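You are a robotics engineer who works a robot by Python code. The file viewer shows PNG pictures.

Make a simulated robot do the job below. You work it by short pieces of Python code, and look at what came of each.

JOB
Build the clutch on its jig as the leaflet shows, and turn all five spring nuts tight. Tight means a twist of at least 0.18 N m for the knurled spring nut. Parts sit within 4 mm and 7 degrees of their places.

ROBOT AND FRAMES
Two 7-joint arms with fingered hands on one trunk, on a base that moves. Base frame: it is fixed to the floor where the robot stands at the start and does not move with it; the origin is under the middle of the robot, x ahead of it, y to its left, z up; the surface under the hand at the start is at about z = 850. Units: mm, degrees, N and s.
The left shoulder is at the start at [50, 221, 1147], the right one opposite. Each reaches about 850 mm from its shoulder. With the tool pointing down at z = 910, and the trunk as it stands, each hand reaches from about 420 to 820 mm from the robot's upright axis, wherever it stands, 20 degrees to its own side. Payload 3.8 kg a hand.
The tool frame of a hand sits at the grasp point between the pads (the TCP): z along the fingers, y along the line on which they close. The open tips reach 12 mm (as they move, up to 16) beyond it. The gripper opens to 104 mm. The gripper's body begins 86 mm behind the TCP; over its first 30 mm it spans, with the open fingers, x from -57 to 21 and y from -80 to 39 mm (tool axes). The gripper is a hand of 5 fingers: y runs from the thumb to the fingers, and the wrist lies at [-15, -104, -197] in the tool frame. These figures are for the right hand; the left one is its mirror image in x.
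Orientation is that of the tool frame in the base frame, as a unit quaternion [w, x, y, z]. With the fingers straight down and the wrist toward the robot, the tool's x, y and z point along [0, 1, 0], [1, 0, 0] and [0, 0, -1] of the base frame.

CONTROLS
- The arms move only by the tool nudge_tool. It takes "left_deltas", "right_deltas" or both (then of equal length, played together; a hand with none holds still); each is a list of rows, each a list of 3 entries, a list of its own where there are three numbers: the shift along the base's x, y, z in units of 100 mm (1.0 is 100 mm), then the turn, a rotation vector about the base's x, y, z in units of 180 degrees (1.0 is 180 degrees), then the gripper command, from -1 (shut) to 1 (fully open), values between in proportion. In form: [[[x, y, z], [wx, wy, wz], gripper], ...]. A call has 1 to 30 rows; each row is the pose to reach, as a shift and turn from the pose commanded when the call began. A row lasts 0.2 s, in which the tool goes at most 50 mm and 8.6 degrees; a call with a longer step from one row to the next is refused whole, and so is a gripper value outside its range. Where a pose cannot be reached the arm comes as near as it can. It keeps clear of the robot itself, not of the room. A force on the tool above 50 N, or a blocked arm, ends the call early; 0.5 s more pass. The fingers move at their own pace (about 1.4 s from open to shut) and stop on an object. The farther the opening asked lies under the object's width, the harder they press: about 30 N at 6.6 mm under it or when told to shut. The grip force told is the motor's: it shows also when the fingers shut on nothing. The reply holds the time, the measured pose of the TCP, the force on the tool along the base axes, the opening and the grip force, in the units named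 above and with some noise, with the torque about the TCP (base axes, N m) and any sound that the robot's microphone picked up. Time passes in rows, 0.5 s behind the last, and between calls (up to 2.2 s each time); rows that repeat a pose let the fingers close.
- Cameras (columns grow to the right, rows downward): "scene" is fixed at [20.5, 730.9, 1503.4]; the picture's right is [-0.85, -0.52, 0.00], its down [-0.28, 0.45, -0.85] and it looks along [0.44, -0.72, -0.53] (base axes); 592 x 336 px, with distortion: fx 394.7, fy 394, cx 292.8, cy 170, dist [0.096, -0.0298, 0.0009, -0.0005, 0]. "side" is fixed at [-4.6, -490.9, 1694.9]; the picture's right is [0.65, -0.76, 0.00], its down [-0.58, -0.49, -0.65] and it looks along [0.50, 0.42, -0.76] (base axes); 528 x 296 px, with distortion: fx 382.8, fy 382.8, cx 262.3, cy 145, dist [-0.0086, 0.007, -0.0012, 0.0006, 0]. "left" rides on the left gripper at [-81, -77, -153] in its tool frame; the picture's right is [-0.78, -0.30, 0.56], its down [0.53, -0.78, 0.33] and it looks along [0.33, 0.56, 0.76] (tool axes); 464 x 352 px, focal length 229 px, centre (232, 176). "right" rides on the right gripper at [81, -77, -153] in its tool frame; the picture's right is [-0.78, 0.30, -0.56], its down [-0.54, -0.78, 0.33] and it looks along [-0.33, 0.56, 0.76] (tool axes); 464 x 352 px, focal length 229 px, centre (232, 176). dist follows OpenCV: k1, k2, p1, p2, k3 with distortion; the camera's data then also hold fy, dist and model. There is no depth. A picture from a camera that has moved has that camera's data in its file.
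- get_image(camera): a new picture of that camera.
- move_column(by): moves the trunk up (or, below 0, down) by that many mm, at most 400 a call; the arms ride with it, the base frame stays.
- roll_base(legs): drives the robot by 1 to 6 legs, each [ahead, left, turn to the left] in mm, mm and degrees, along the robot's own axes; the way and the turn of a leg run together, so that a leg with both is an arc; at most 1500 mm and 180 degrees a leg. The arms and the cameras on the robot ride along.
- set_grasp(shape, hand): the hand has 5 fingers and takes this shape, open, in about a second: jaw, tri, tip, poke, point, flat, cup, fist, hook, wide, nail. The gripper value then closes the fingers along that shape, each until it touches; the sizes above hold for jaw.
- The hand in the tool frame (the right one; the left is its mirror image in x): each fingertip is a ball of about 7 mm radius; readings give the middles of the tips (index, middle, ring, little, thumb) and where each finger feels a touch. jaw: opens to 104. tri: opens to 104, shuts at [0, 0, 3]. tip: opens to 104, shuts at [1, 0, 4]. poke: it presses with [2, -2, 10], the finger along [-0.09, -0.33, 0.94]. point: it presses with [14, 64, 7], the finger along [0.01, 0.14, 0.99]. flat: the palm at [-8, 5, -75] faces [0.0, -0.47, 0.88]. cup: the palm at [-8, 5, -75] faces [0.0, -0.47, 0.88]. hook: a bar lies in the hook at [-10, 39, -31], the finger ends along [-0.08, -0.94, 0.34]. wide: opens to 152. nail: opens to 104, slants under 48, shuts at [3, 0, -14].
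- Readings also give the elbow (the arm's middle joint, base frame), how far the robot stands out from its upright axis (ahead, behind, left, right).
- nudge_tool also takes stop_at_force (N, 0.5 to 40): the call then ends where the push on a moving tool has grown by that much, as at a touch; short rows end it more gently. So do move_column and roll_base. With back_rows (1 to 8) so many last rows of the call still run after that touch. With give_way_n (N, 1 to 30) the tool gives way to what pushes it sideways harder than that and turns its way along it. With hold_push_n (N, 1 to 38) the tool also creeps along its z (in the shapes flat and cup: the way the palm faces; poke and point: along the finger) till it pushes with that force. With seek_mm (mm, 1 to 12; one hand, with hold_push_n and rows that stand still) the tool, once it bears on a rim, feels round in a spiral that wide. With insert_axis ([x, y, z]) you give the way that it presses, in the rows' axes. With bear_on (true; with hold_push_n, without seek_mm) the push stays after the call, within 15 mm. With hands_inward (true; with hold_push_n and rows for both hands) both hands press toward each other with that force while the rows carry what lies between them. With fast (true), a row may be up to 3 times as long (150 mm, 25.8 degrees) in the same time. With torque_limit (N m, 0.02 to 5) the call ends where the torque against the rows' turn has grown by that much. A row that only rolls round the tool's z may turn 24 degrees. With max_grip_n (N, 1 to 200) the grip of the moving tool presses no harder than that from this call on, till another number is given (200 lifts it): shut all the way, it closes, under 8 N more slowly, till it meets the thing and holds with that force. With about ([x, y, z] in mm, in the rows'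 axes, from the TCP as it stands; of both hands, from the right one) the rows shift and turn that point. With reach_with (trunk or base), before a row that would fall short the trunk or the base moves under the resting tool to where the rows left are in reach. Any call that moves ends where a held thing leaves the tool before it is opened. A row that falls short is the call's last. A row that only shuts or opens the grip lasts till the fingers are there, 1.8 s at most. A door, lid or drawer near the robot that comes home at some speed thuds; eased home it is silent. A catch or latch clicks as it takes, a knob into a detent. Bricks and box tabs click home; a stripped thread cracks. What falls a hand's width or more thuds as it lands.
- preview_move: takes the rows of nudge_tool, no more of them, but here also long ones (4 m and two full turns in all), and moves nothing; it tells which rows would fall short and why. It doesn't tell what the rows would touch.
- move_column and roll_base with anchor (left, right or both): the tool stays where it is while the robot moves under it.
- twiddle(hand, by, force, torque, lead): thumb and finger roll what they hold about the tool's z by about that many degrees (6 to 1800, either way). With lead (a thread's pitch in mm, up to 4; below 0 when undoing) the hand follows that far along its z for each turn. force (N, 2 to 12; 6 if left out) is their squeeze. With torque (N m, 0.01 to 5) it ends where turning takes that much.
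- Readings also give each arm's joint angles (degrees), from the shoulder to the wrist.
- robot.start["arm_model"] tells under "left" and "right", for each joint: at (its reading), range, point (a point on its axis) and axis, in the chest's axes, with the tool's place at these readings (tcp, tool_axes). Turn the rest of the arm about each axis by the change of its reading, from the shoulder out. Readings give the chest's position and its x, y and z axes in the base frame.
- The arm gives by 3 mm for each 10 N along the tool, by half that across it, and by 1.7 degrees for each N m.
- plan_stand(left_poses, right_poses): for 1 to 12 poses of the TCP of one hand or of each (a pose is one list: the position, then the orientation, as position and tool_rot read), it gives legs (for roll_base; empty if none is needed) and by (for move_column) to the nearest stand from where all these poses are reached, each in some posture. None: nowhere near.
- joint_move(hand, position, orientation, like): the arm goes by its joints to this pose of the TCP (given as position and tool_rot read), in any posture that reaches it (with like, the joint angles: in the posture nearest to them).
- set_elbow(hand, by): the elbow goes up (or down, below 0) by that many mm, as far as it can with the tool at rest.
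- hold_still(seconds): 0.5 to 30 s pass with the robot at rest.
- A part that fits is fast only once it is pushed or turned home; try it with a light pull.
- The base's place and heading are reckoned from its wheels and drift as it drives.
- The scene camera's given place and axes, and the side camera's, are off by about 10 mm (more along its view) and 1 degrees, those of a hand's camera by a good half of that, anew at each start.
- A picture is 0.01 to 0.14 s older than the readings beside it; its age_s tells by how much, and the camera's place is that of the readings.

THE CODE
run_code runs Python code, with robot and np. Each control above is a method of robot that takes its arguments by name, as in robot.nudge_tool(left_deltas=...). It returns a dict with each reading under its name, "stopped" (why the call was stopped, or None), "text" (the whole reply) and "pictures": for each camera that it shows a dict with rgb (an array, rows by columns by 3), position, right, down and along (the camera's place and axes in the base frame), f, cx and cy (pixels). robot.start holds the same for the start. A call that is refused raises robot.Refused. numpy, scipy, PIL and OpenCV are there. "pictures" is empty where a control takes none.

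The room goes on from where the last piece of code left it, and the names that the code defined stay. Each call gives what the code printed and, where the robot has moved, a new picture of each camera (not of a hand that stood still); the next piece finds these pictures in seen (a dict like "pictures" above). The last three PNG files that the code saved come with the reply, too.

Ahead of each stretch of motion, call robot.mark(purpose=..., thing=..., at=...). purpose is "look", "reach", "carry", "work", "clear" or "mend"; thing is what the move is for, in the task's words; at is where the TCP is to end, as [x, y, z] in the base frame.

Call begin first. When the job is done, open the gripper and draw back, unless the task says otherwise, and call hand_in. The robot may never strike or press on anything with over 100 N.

Request:
begin()

```text
The code runs in /workdir/runs/start0.
clock: 0.0
left_position: [606.9, 77.9, 1107.9]
left_tool_rot: [0.0, 0.708, 0.707, 0.0]
left_force: [0.2, 0.8, -0.9]
left_moment: [0.01, 0.0, -0.02]
left_width: 104.0
left_grasp_force: 0.0
left_shape: jaw
left_fingertips: [[-5.9, 57.1, 2.9], [11.2, 59.0, 3.8], [28.4, 59.9, -0.2], [43.3, 57.2, -18.9], [0.2, -59.5, 2.1]]
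left_joint angles: [78.2, 8.8, -31.1, 85.5, 24.6, -109.6, 31.9]
left_elbow: [332.6, 249.5, 1075.4]
right_position: [480.8, -335.0, 1143.7]
right_tool_rot: [-0.001, 0.707, 0.707, -0.001]
right_force: [0.2, 0.3, -0.2]
right_moment: [0.01, 0.0, -0.01]
right_width: 103.9
right_grasp_force: 0.1
right_shape: jaw
right_fingertips: [[6.1, 57.8, 3.0], [-10.9, 58.5, 3.7], [-28.5, 58.9, -0.8], [-43.2, 56.9, -18.7], [-0.4, -58.6, 1.7]]
right_joint angles: [3.6, 112.0, 26.7, 111.2, 99.9, -68.8, 31.9]
right_elbow: [85.8, -488.6, 1266.2]
trunk travel left (down, up): [-225.0, 231.0]
robot x, y, heading: [4.3, 0.3, 0.1]
stands out: [684.0, 316.0, 321.0, 563.0]
chest position: [10.8, -0.5, 1152.1]
chest axes: [[0.99, 0.0, -0.1411], [0.0, 1.0, 0.0001], [0.1411, -0.0001, 0.99]]
at 0 s; pictures: scene, right, left, side
```

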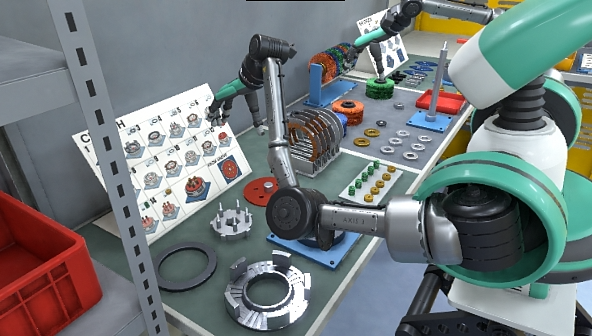

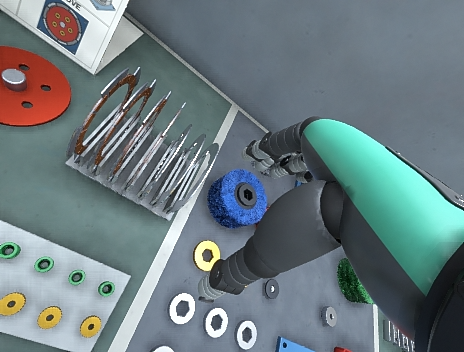

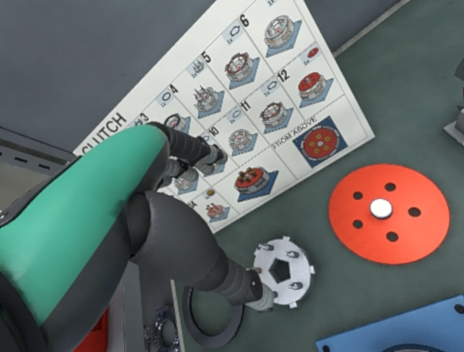

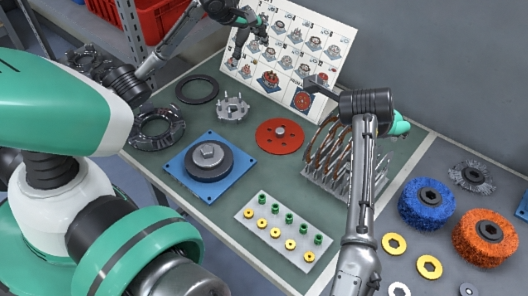

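```python
import numpy as np, cv2, os, json
from PIL import Image
print(robot.start.keys())
P=robot.start['pictures']
for k,v in P.items():
    print(k,{a:(b if a!='rgb' else b.shape) for a,b in v.items()})
print(robot.start['arm_model'])
def up(im,box=None,s=3,name='a.png'):
    if isinstance(im,dict): im=im['rgb']
    im=np.asarray(im)
    if box: im=im[box[1]:box[3],box[0]:box[2]]
    im=cv2.resize(im,None,fx=s,fy=s,interpolation=cv2.INTER_CUBIC)
    Image.fromarray(im).save(name)
up(P['scene'],(60,70,280,260),6,'a.png')
up(P['side'],(100,0,420,296),4,'b.png')
up(P['left'],(60,0,464,352),3,'c.png')
```

```text
dict_keys(['stopped', 'text', 'clock', 'left_position', 'left_tool_rot', 'left_force', 'left_moment', 'left_width', 'left_grasp_force', 'left_shape', 'left_fingertips', 'left_joint angles', 'left_elbow', 'right_position', 'right_tool_rot', 'right_force', 'right_moment', 'right_width', 'right_grasp_force', 'right_shape', 'right_fingertips', 'right_joint angles', 'right_elbow', 'trunk travel left (down, up)', 'robot x, y, heading', 'stands out', 'chest position', 'chest axes', 'pictures', 'arm_model'])
scene {'position': array([  20.5,  730.9, 1503.4]), 'right': array([-0.8512, -0.5249,  0.    ]), 'down': array([-0.2802,  0.4544, -0.8456]), 'along': array([ 0.4438, -0.7197, -0.5339]), 'f': 394.7, 'cx': 292.8, 'cy': 170.0, 'fy': 394.0, 'dist': array([ 0.096 , -0.0298,  0.0009, -0.0005,  0.    ]), 'model': 'radial', 'age_s': 0.095, 'rgb': (336, 592, 3)}
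right {'position': array([ 403.2, -253.1, 1296.2]), 'right': array([ 0.296 , -0.776 ,  0.5568]), 'down': array([-0.7765, -0.535 , -0.3329]), 'along': array([ 0.5562, -0.3339, -0.761 ]), 'f': 228.7, 'cx': 232.0, 'cy': 176.0, 'age_s': 0.034, 'rgb': (352, 464, 3)}
left {'position': array([ 531.4,   -3.5, 1261.2]), 'right': array([-0.298 , -0.7755, -0.5567]), 'down': array([-0.7767,  0.5359, -0.3307]), 'along': array([ 0.5548,  0.3339, -0.762 ]), 'f': 228.7, 'cx': 232.0, 'cy': 176.0, 'age_s': 0.022, 'rgb': (352, 464, 3)}
side {'position': array([  -4.6, -490.9, 1694.9]), 'right': array([ 0.6484, -0.7613,  0.    ]), 'down': array([-0.5774, -0.4917, -0.6518]), 'along': array([ 0.4962,  0.4226, -0.7584]), 'f': 382.8, 'cx': 262.3, 'cy': 145.0, 'fy': 382.8, 'dist': array([-0.0086,  0.007 , -0.0012,  0.0006,  0.    ]), 'model': 'radial', 'age_s': 0.053, 'rgb': (296, 528, 3)}
{'left': {'at': [78.17, 8.84, -31.14, 85.47, 24.61, -109.56, 31.88], 'range': [[-66.0, 170.0], [-23.0, 147.0], [-147.0, 147.0], [2.0, 144.0], [-164.0, 164.0], [-115.0, 115.0], [-172.0, 172.0]], 'point': [[39.7, 152.2, 0.2], [39.7, 221.2, 0.2], [124.4, 234.7, -17.5], [329.6, 250.9, -34.6], [392.0, 204.5, 41.8], [465.3, 93.6, 220.9], [504.2, 93.6, 182.0]], 'axis': [[0.0, -1.0, 0.0001], [0.2048, 0.0001, 0.9788], [-0.9672, -0.1536, 0.2024], [0.0228, -0.8458, -0.5331], [-0.3287, 0.4972, -0.803], [-0.3725, -0.8495, -0.3736], [-0.7078, -0.0003, 0.7064]], 'slides': [False, False, False, False, False, False, False], 'tcp': [596.4, 78.6, 40.2], 'tool_axes': [[-0.0007, 1.0, -0.0003], [0.9901, 0.0008, 0.1402], [0.1402, -0.0002, -0.9901]]}, 'right': {'at': [3.59, 111.99, 26.73, 111.25, 99.92, -68.79, 31.91], 'range': [[-66.0, 170.0], [-23.0, 147.0], [-147.0, 147.0], [2.0, 144.0], [-164.0, 164.0], [-115.0, 115.0], [-172.0,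 172.0]], 'point': [[39.7, -152.0, 0.2], [39.7, -221.0, 0.2], [37.6, -302.2, 33.0], [58.4, -486.8, 123.4], [152.5, -458.8, 170.7], [334.3, -348.8, 238.7], [373.2, -348.8, 199.9]], 'axis': [[0.0, -1.0, 0.0001], [-0.998, 0.0, -0.0628], [-0.0235, -0.9272, 0.3737], [-0.501, 0.3344, 0.7982], [0.8149, 0.493, 0.3048], [0.3736, -0.8488, 0.3742], [0.708, 0.0003, -0.7062]], 'slides': [False, False, False, False, False, False, False], 'tcp': [465.4, -333.8, 58.1], 'tool_axes': [[-0.0004, 1.0, 0.0], [0.9901, 0.0004, 0.1405], [0.1405, 0.0001, -0.9901]]}}
at 0 s; pictures: a.png, b.png, c.png
```

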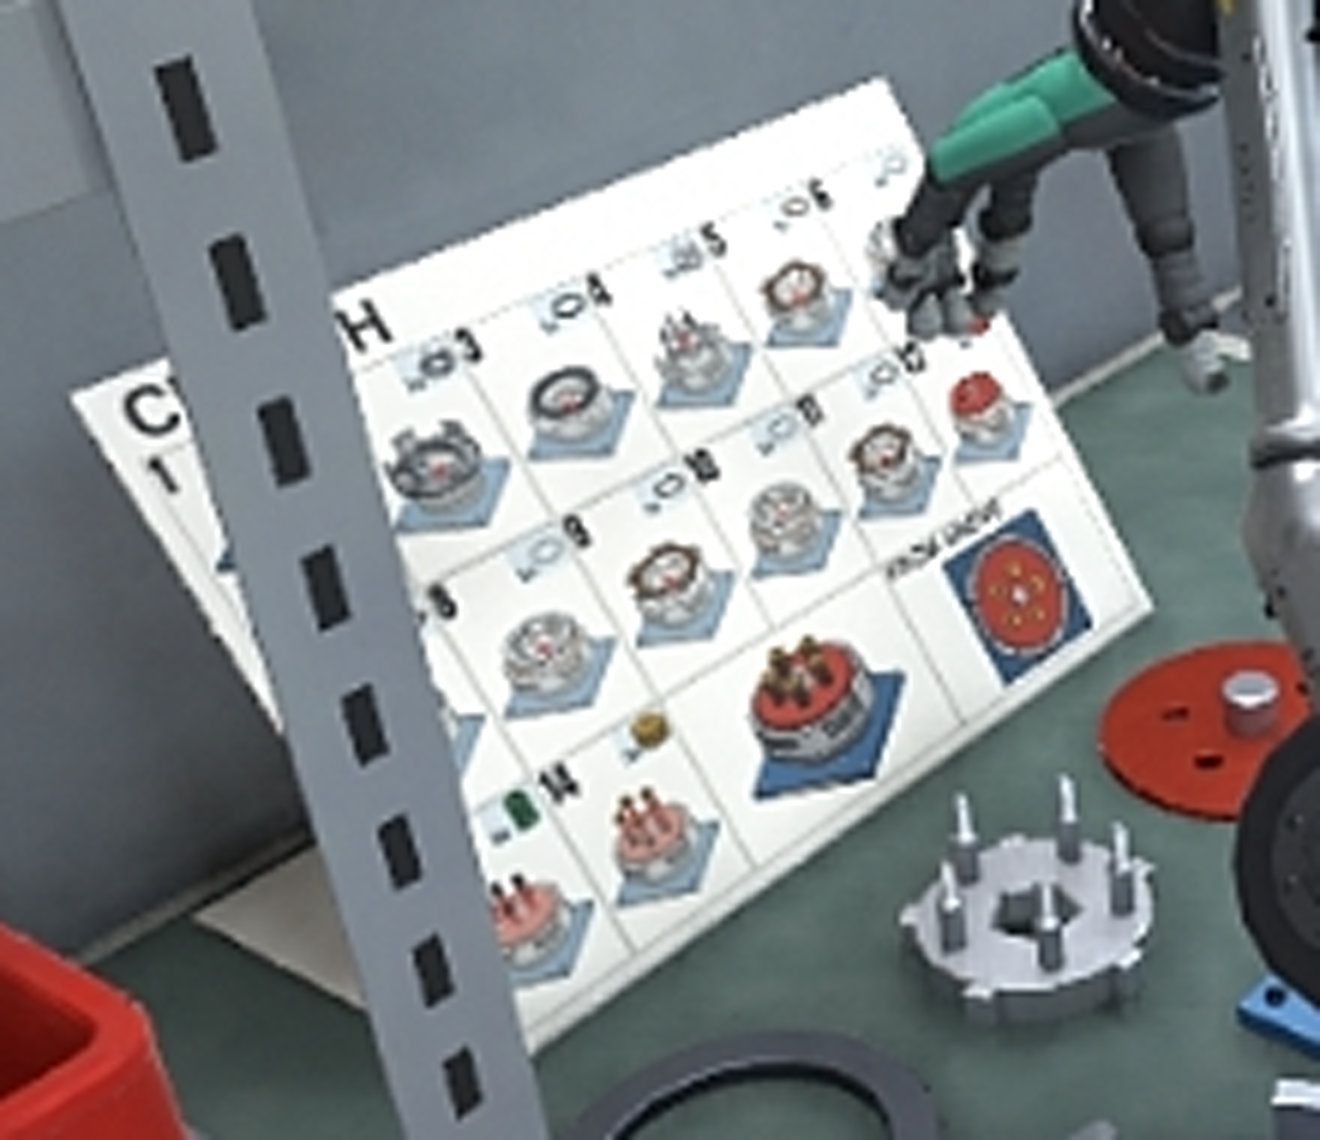

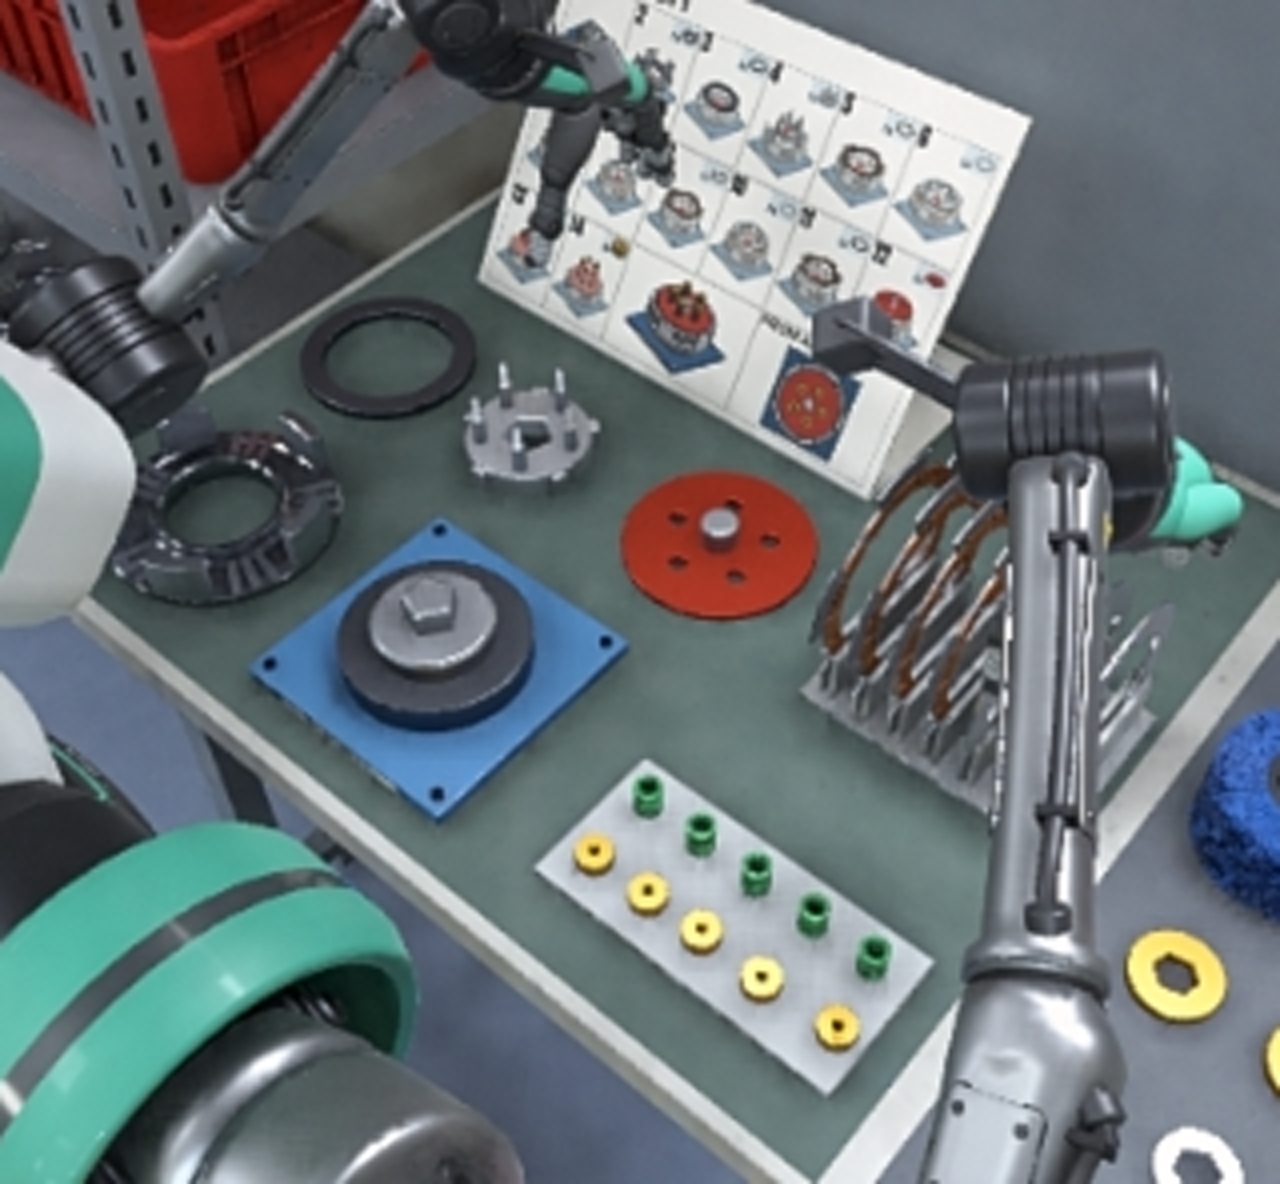

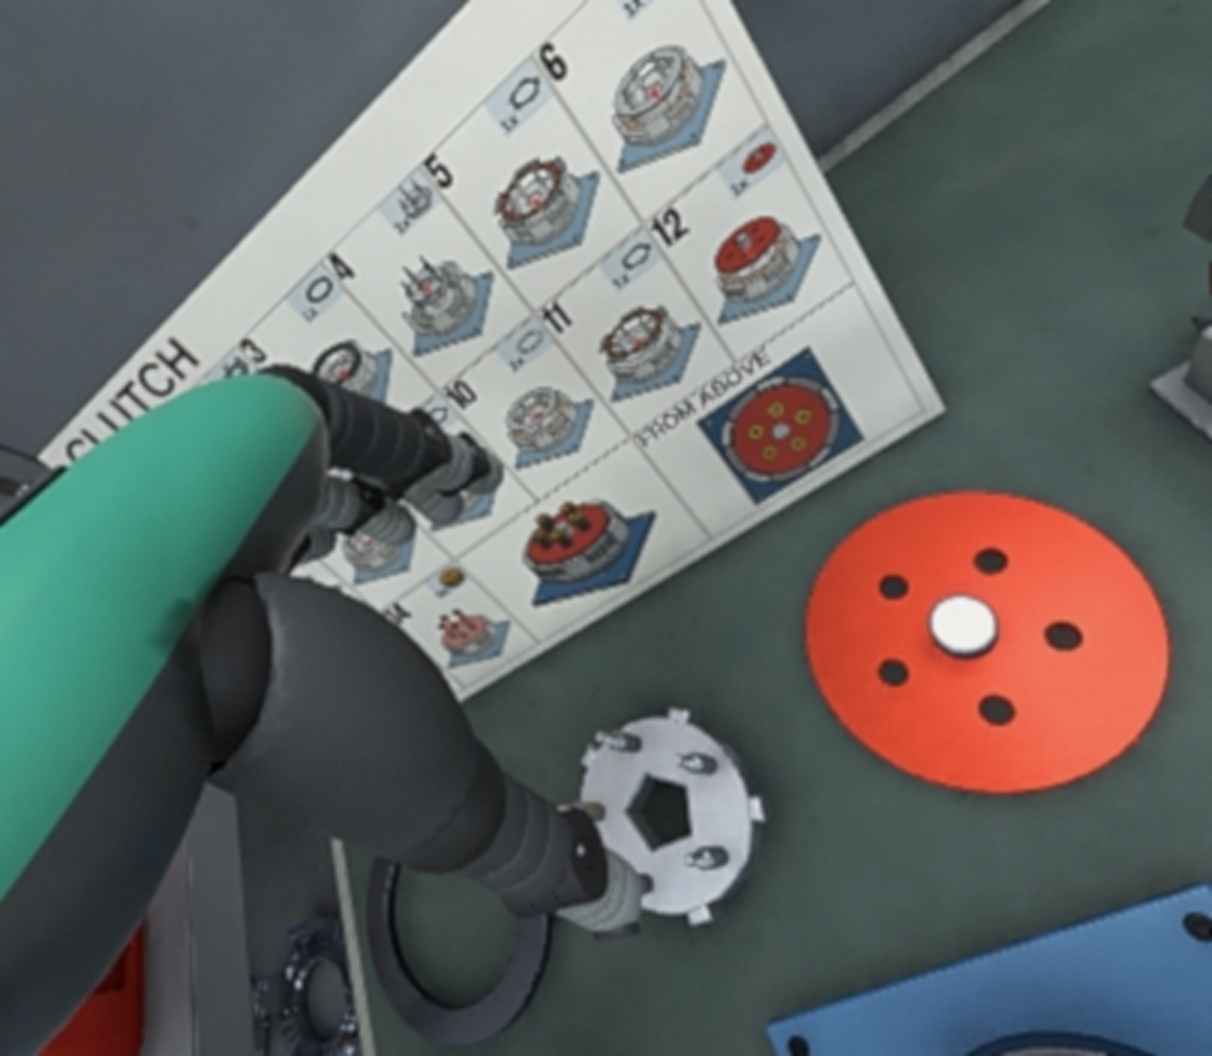

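```python
def grab(cam,n=6):
    ims=[];
    for i in range(n):
        r=robot.get_image(camera=cam)
        p=r['pictures'][cam]; ims.append(p['rgb'].astype(np.float32))
    p=dict(p); p['rgb']=np.clip(np.mean(ims,0)+0.5,0,255).astype(np.uint8); p['stack']=ims
    return p
S0={c:grab(c,8) for c in ['scene','side','left','right']}
print(robot.get_image(camera='side')['text'])
for c in S0: print(c,np.std(S0[c]['stack'],0).mean(), S0[c]['position'])
up(S0['right'],(50,40,250,240),6,'a.png')
up(S0['side'],(120,60,320,220),7,'b.png')
up(S0['scene'],(140,160,400,336),5,'c.png')
```

```text
taken
scene 0.68944603 [  20.5  730.9 1503.4]
side 0.68962973 [  -4.6 -490.9 1694.9]
left 3.1116893 [ 531.4   -3.5 1261.2]
right 4.4561872 [ 403.2 -253.1 1296.2]
at 0 s; pictures: a.png, b.png, c.png
```

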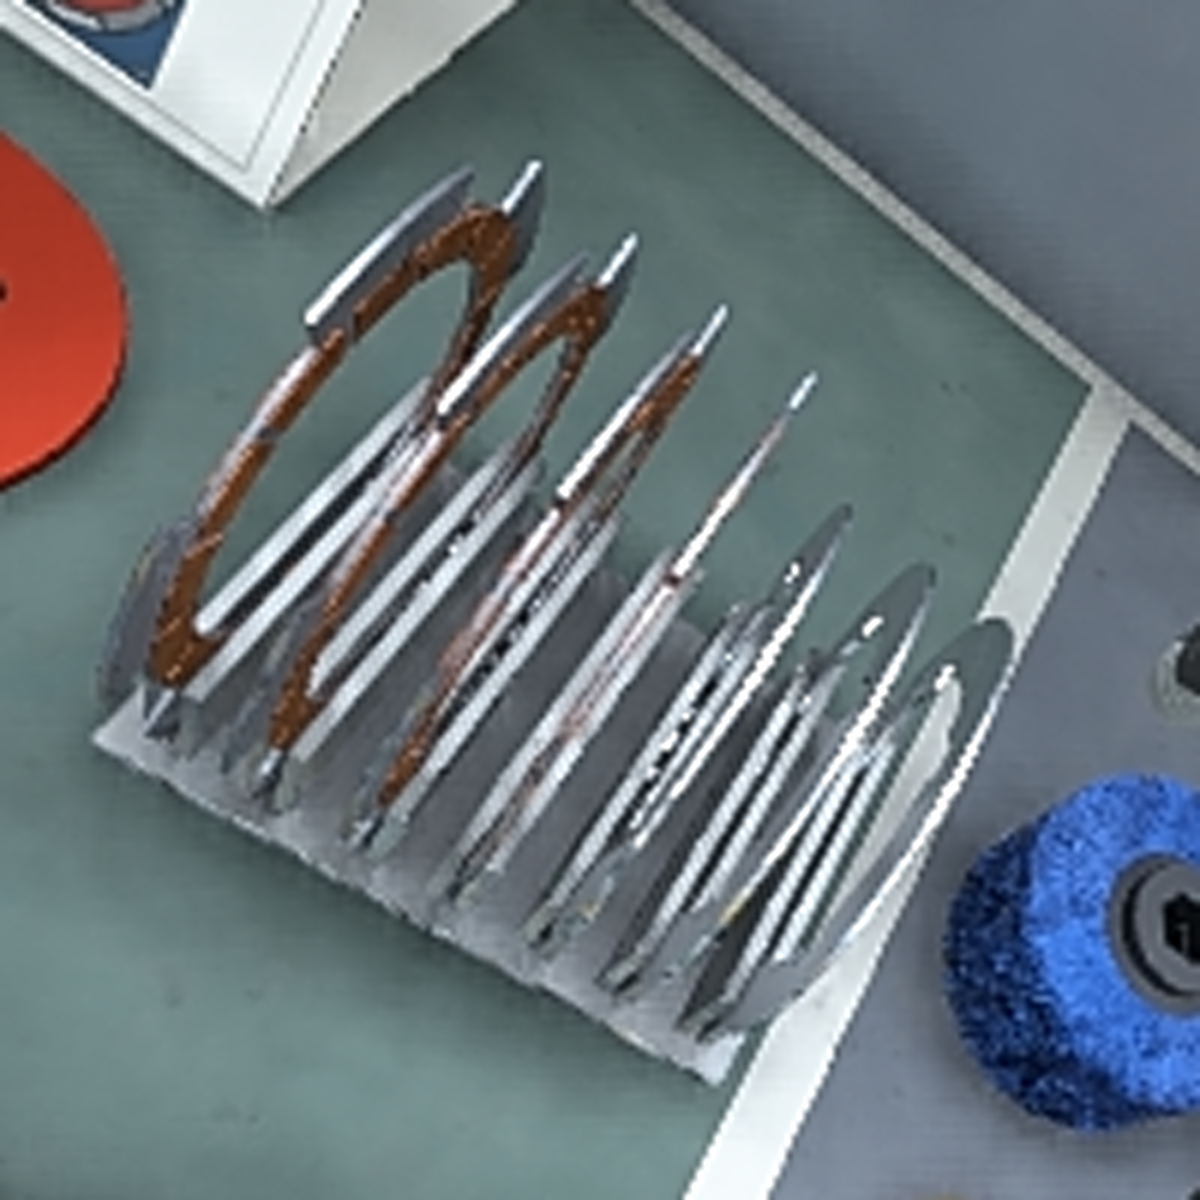

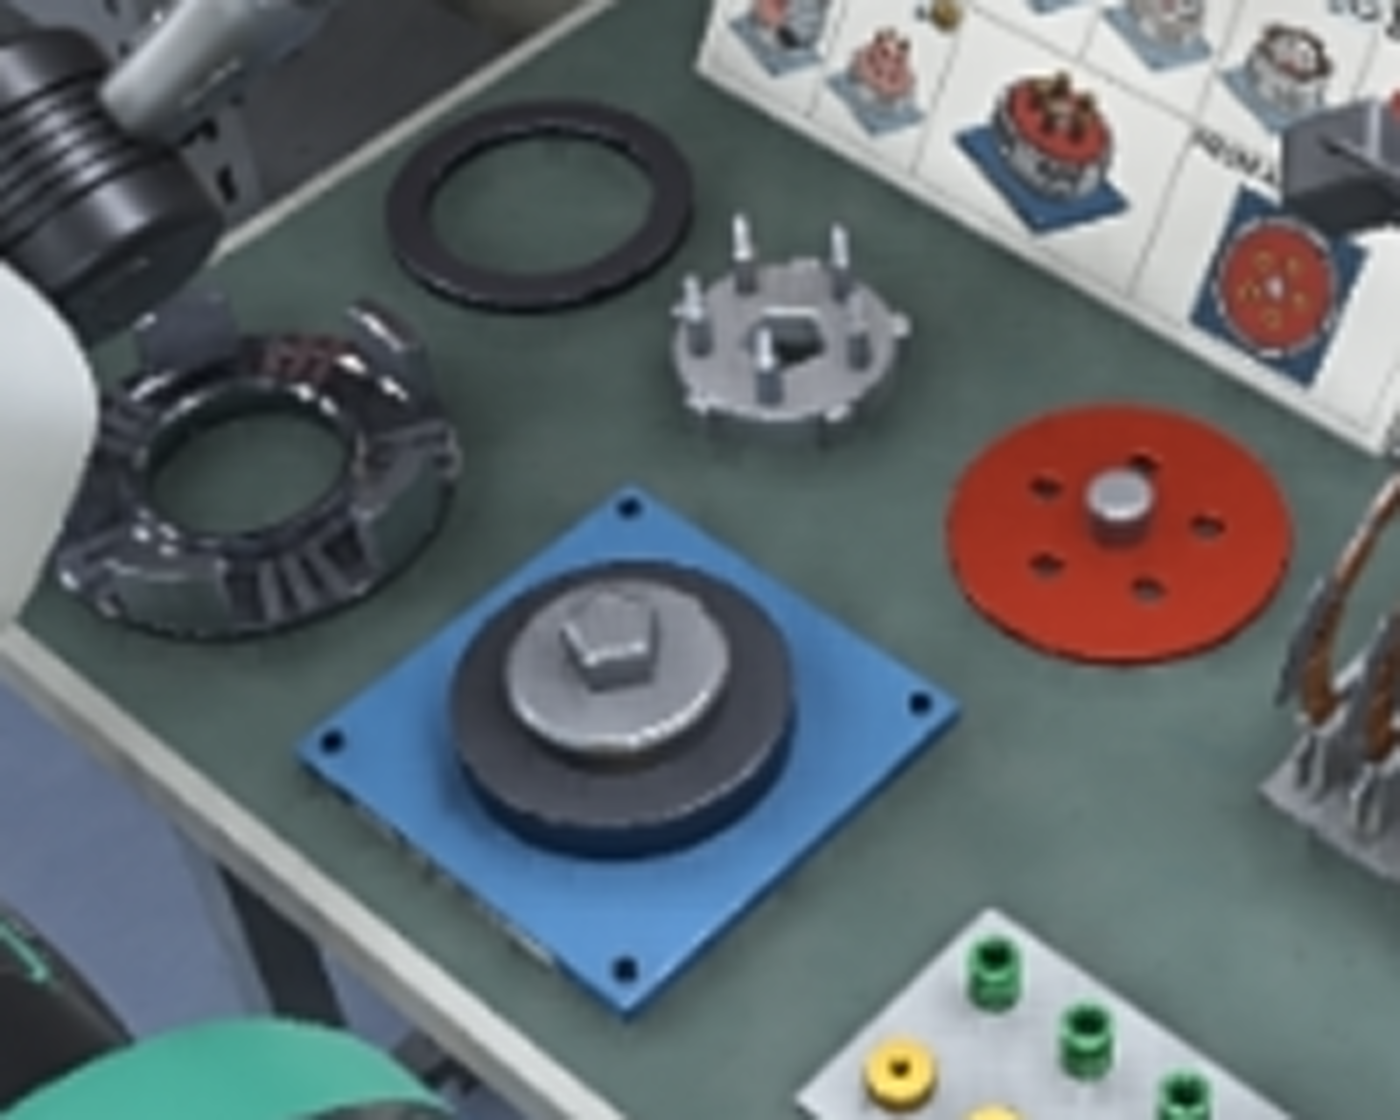

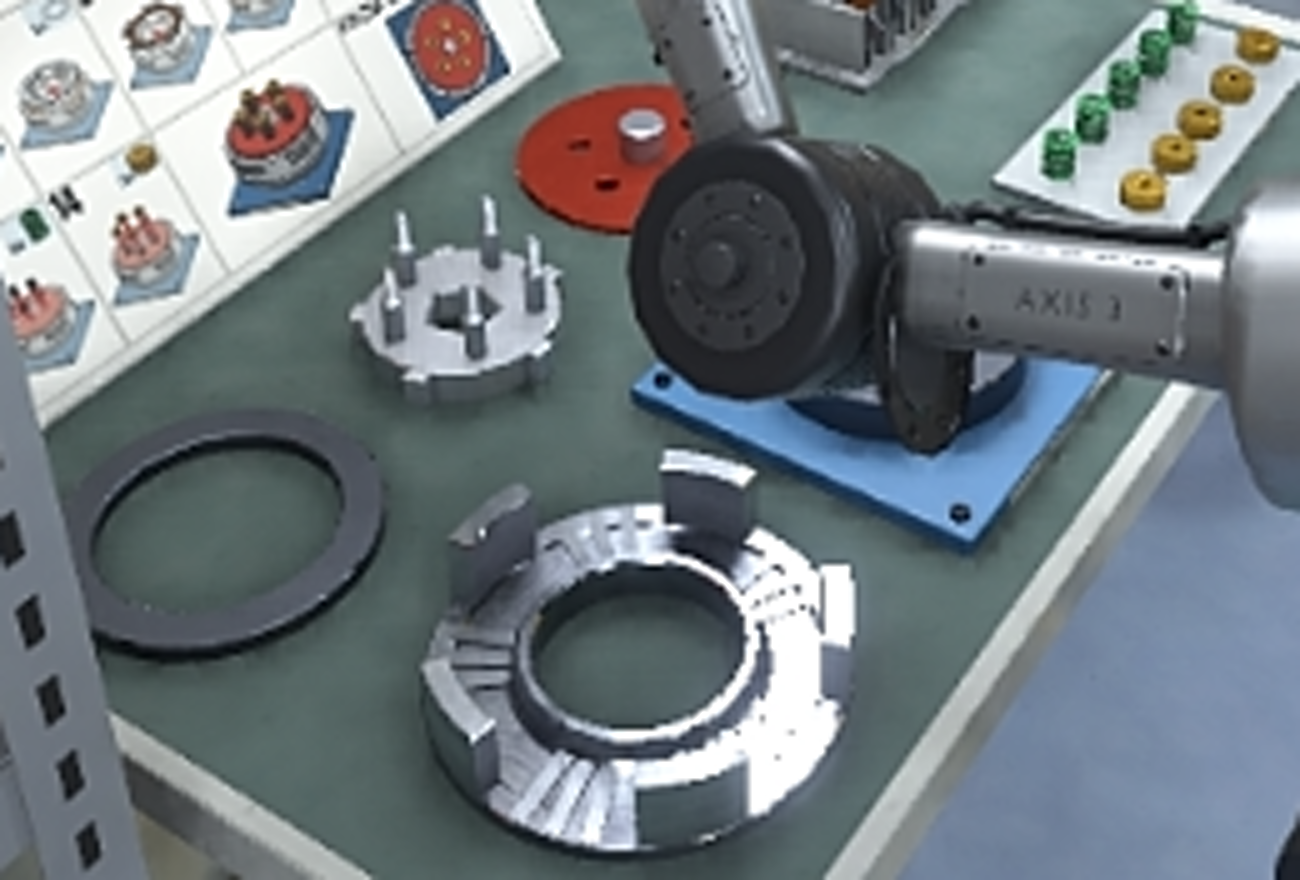

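```python
from scipy.spatial.transform import Rotation as Rot
from scipy.optimize import least_squares
def camR(p):
    M=np.array([p['right'],p['down'],p['along']],float)
    u,s,vt=np.linalg.svd(M); return u@vt
def proj(p,X):
    X=np.asarray(X,float); sh=X.shape[:-1]
    Y=(X.reshape(-1,3)-p['position'])@camR(p).T
    x=Y[:,0]/Y[:,2]; y=Y[:,1]/Y[:,2]
    if 'dist' in p and p['dist'] is not None:
        k1,k2,p1,p2,k3=p['dist']; r2=x*x+y*y
        c=1+k1*r2+k2*r2**2+k3*r2**3
        x,y=x*c+2*p1*x*y+p2*(r2+2*x*x), y*c+p1*(r2+2*y*y)+2*p2*x*y
    return np.stack([p['f']*x+p['cx'],p.get('fy',p['f'])*y+p['cy']],-1).reshape(*sh,2)
def ray(p,uv):
    uv=np.asarray(uv,float).reshape(-1,2)
    K=np.array([[p['f'],0,p['cx']],[0,p.get('fy',p['f']),p['cy']],[0,0,1]])
    n=cv2.undistortPoints(uv.reshape(-1,1,2),K,np.asarray(p.get('dist',np.zeros(5)),float)).reshape(-1,2)
    d=np.c_[n,np.ones(len(n))]@camR(p); return d/np.linalg.norm(d,axis=1)[:,None]
def onz(p,uv,z):
    d=ray(p,uv); t=(z-p['position'][2])/d[:,2]; return p['position']+d*t[:,None]
def tri(obs):
    A=np.zeros((3,3));b=np.zeros(3)
    for p,uv in obs:
        d=ray(p,uv)[0]; M=np.eye(3)-np.outer(d,d); A+=M;b+=M@p['position']
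    X=np.linalg.solve(A,b); return X,[np.round(proj(p,X)-uv,2) for p,uv in obs]
def rect(p,x0,x1,y0,y1,z,s=2,grid=None):
    # top view: up = +x, left = +y
    xs=np.arange(x1,x0,-1/s); ys=np.arange(y1,y0,-1/s)
    Y,X=np.meshgrid(ys,xs); W=np.stack([X,Y,np.full_like(X,z)],-1)
    uv=proj(p,W).astype(np.float32)
    im=cv2.remap(p['rgb'],uv[...,0],uv[...,1],cv2.INTER_CUBIC)
    if grid:
        for x in np.arange(np.ceil(x0/grid)*grid,x1,grid):
            r=int(round((x1-x)*s)); cv2.line(im,(0,r),(12,r),(255,255,0),1); cv2.putText(im,str(int(x)),(12,r+4),0,0.4,(255,255,0),1)
            for y in np.arange(np.ceil(y0/grid)*grid,y1,grid):
                c=int(round((y1-y)*s)); cv2.drawMarker(im,(c,r),(255,255,0),cv2.MARKER_CROSS,5,1)
        for y in np.arange(np.ceil(y0/grid)*grid,y1,grid):
            c=int(round((y1-y)*s)); cv2.putText(im,str(int(y)),(c-12,12),0,0.4,(255,255,0),1)
    return im
def save(im,n): Image.fromarray(im).save(n)
save(rect(S0['side'],300,900,-350,550,850,1.5,50),'a.png')
save(rect(S0['scene'],300,900,-350,550,850,1.5,50),'b.png')
save(np.vstack([rect(S0['left'],400,900,-350,550,850,1.3,50),rect(S0['right'],400,900,-350,550,850,1.3,50)]),'c.png')
```

```text
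at 0 s; pictures: a.png, b.png, c.png
```

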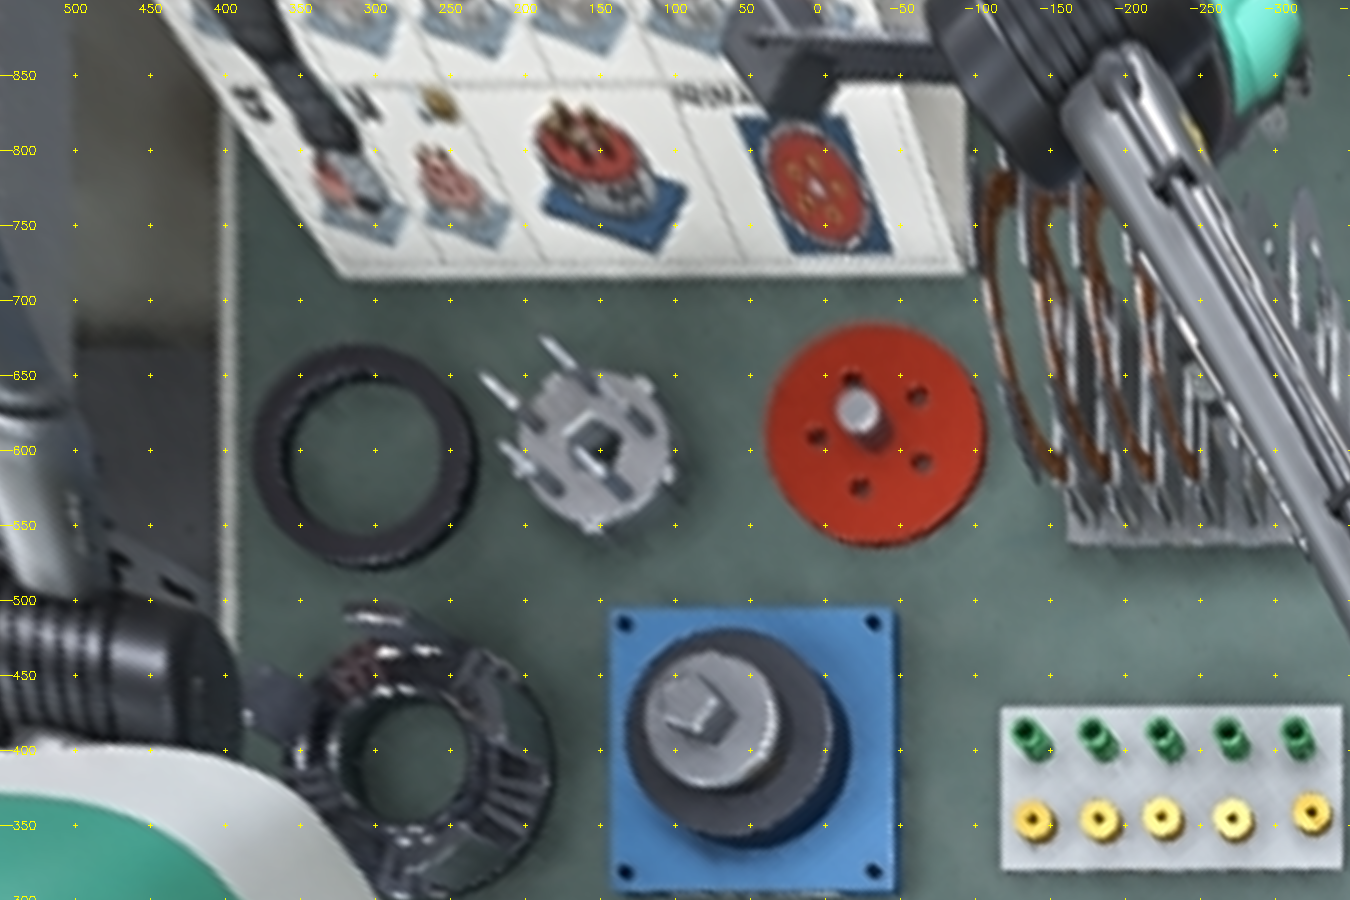

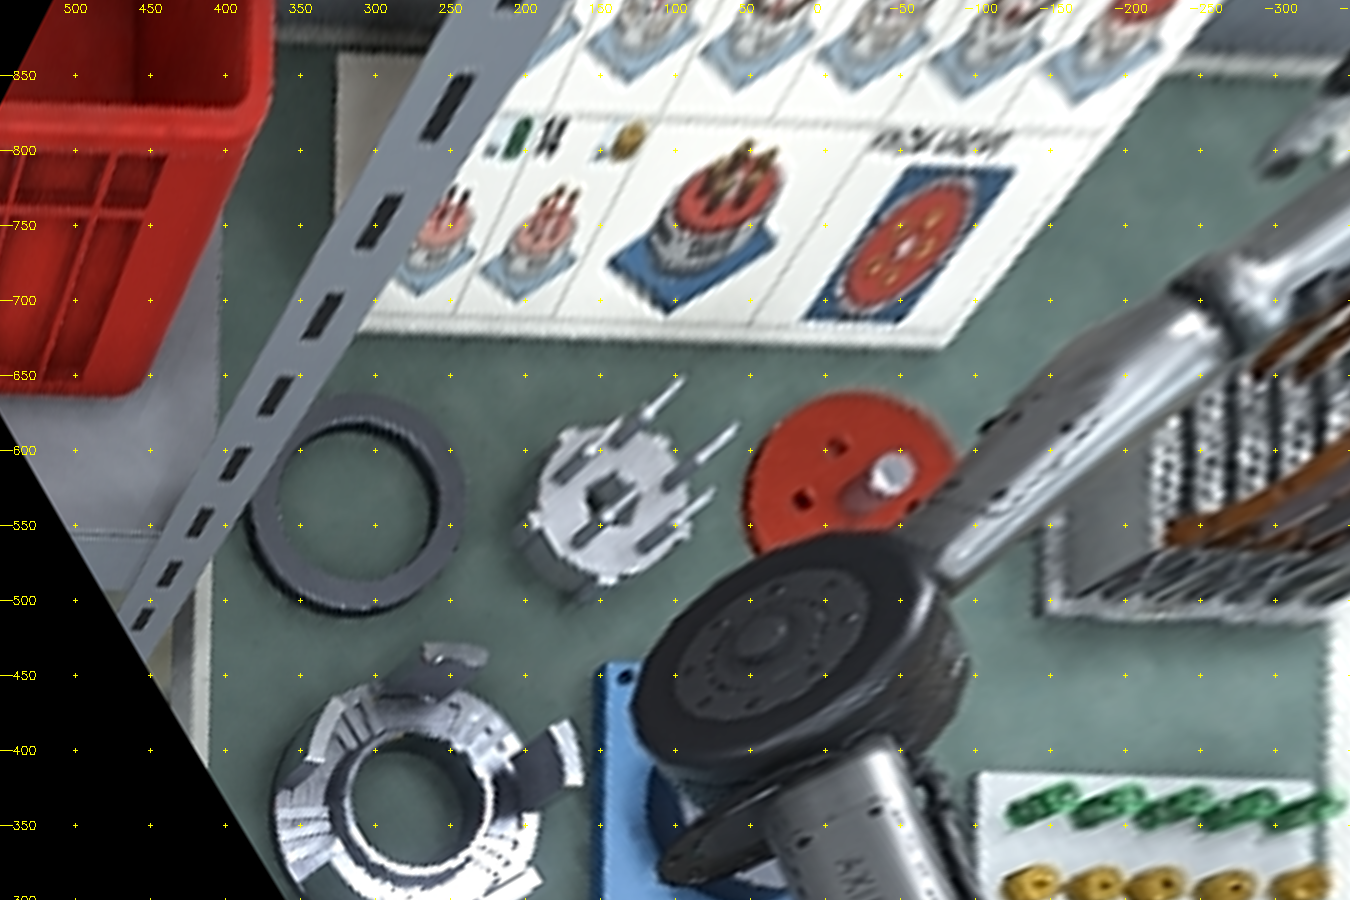

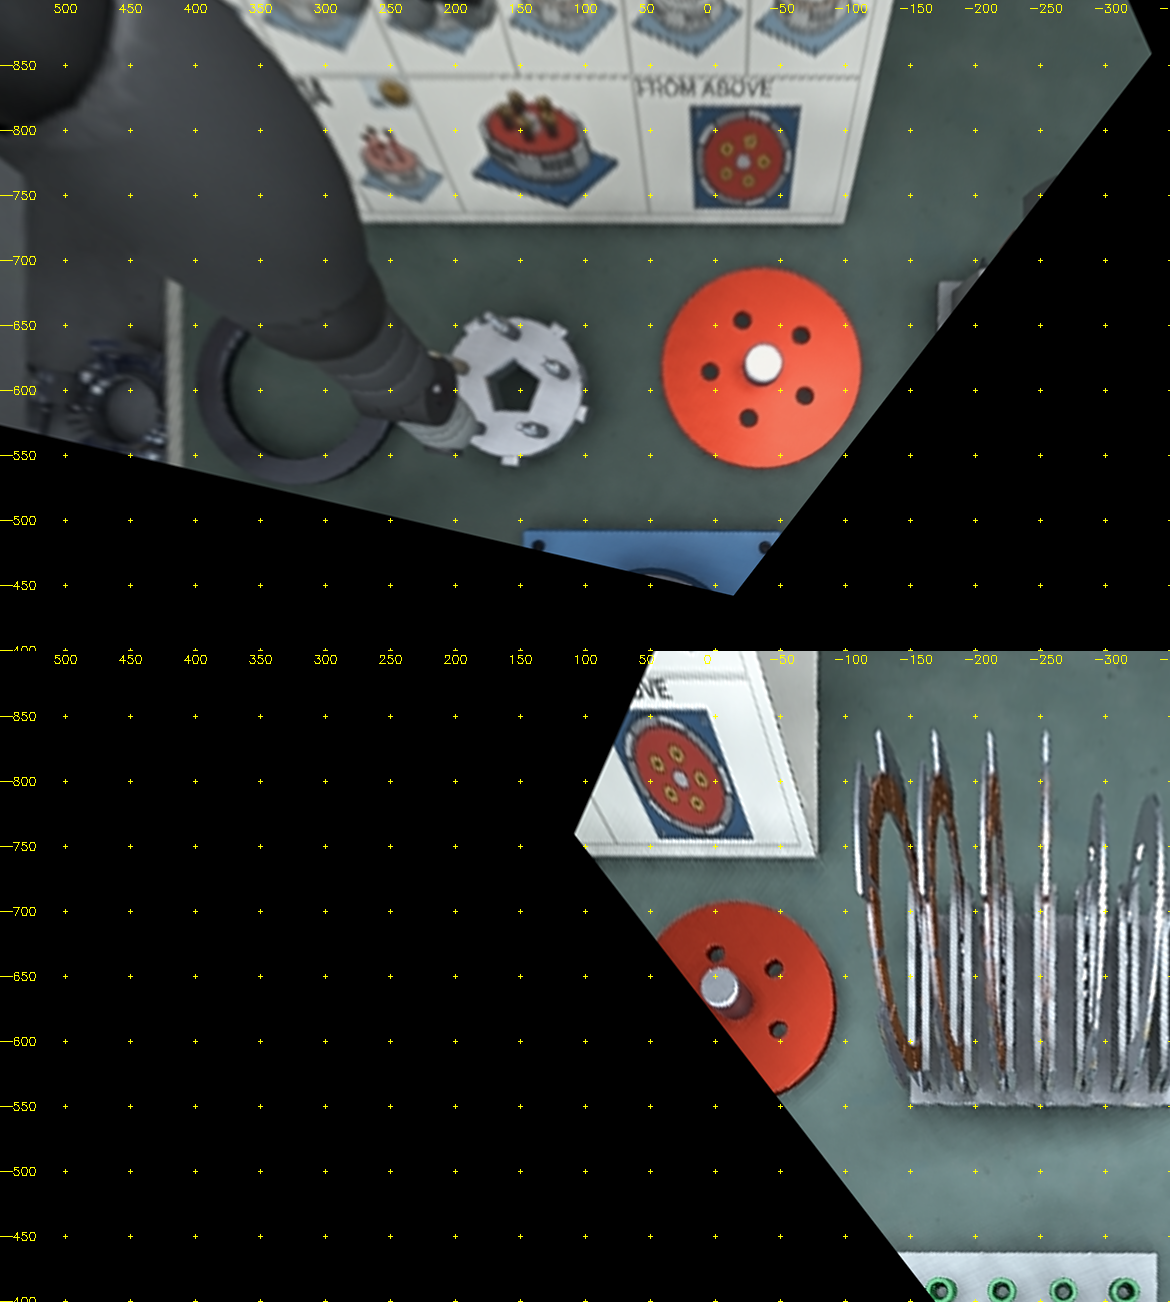

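```python
def crop(p,box,s=6,step=10,pts=None,gamma=1.0):
    im=p['rgb'] if isinstance(p,dict) else p
    x0,y0,x1,y1=box
    # pixel centre (u,v) -> ((u-x0+0.5)*s)
    c=cv2.resize(im[y0:y1,x0:x1],None,fx=s,fy=s,interpolation=cv2.INTER_CUBIC)
    if gamma!=1: c=(255*(c/255.)**gamma).astype(np.uint8)
    c=np.ascontiguousarray(c)
    for u in range(-(-x0//step)*step,x1,step):
        X=int((u-x0+0.5)*s); cv2.line(c,(X,0),(X,6),(255,255,0),1); cv2.putText(c,str(u),(X-12,18),0,0.4,(255,255,0),1)
        for v in range(-(-y0//step)*step,y1,step):
            cv2.circle(c,(X,int((v-y0+0.5)*s)),1,(255,0,255),-1)
    for v in range(-(-y0//step)*step,y1,step):
        Y=int((v-y0+0.5)*s); cv2.line(c,(0,Y),(6,Y),(255,255,0),1); cv2.putText(c,str(v),(8,Y+4),0,0.4,(255,255,0),1)
    if pts is not None:
        for u,v in np.asarray(pts).reshape(-1,2):
            if np.isfinite(u) and abs(u)<1e4 and abs(v)<1e4: cv2.circle(c,(int(round((u-x0+0.5)*s*16)),int(round((v-y0+0.5)*s*16))),24,(0,255,0),-1,cv2.LINE_AA,4)
    return c
save(crop(S0['side'],(150,0,370,280),5),'a.png')
save(crop(S0['scene'],(190,70,450,280),5),'b.png')
save(crop(S0['left'],(200,80,464,352),5),'c.png')
```

```text
at 0 s; pictures: a.png, b.png, c.png
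```

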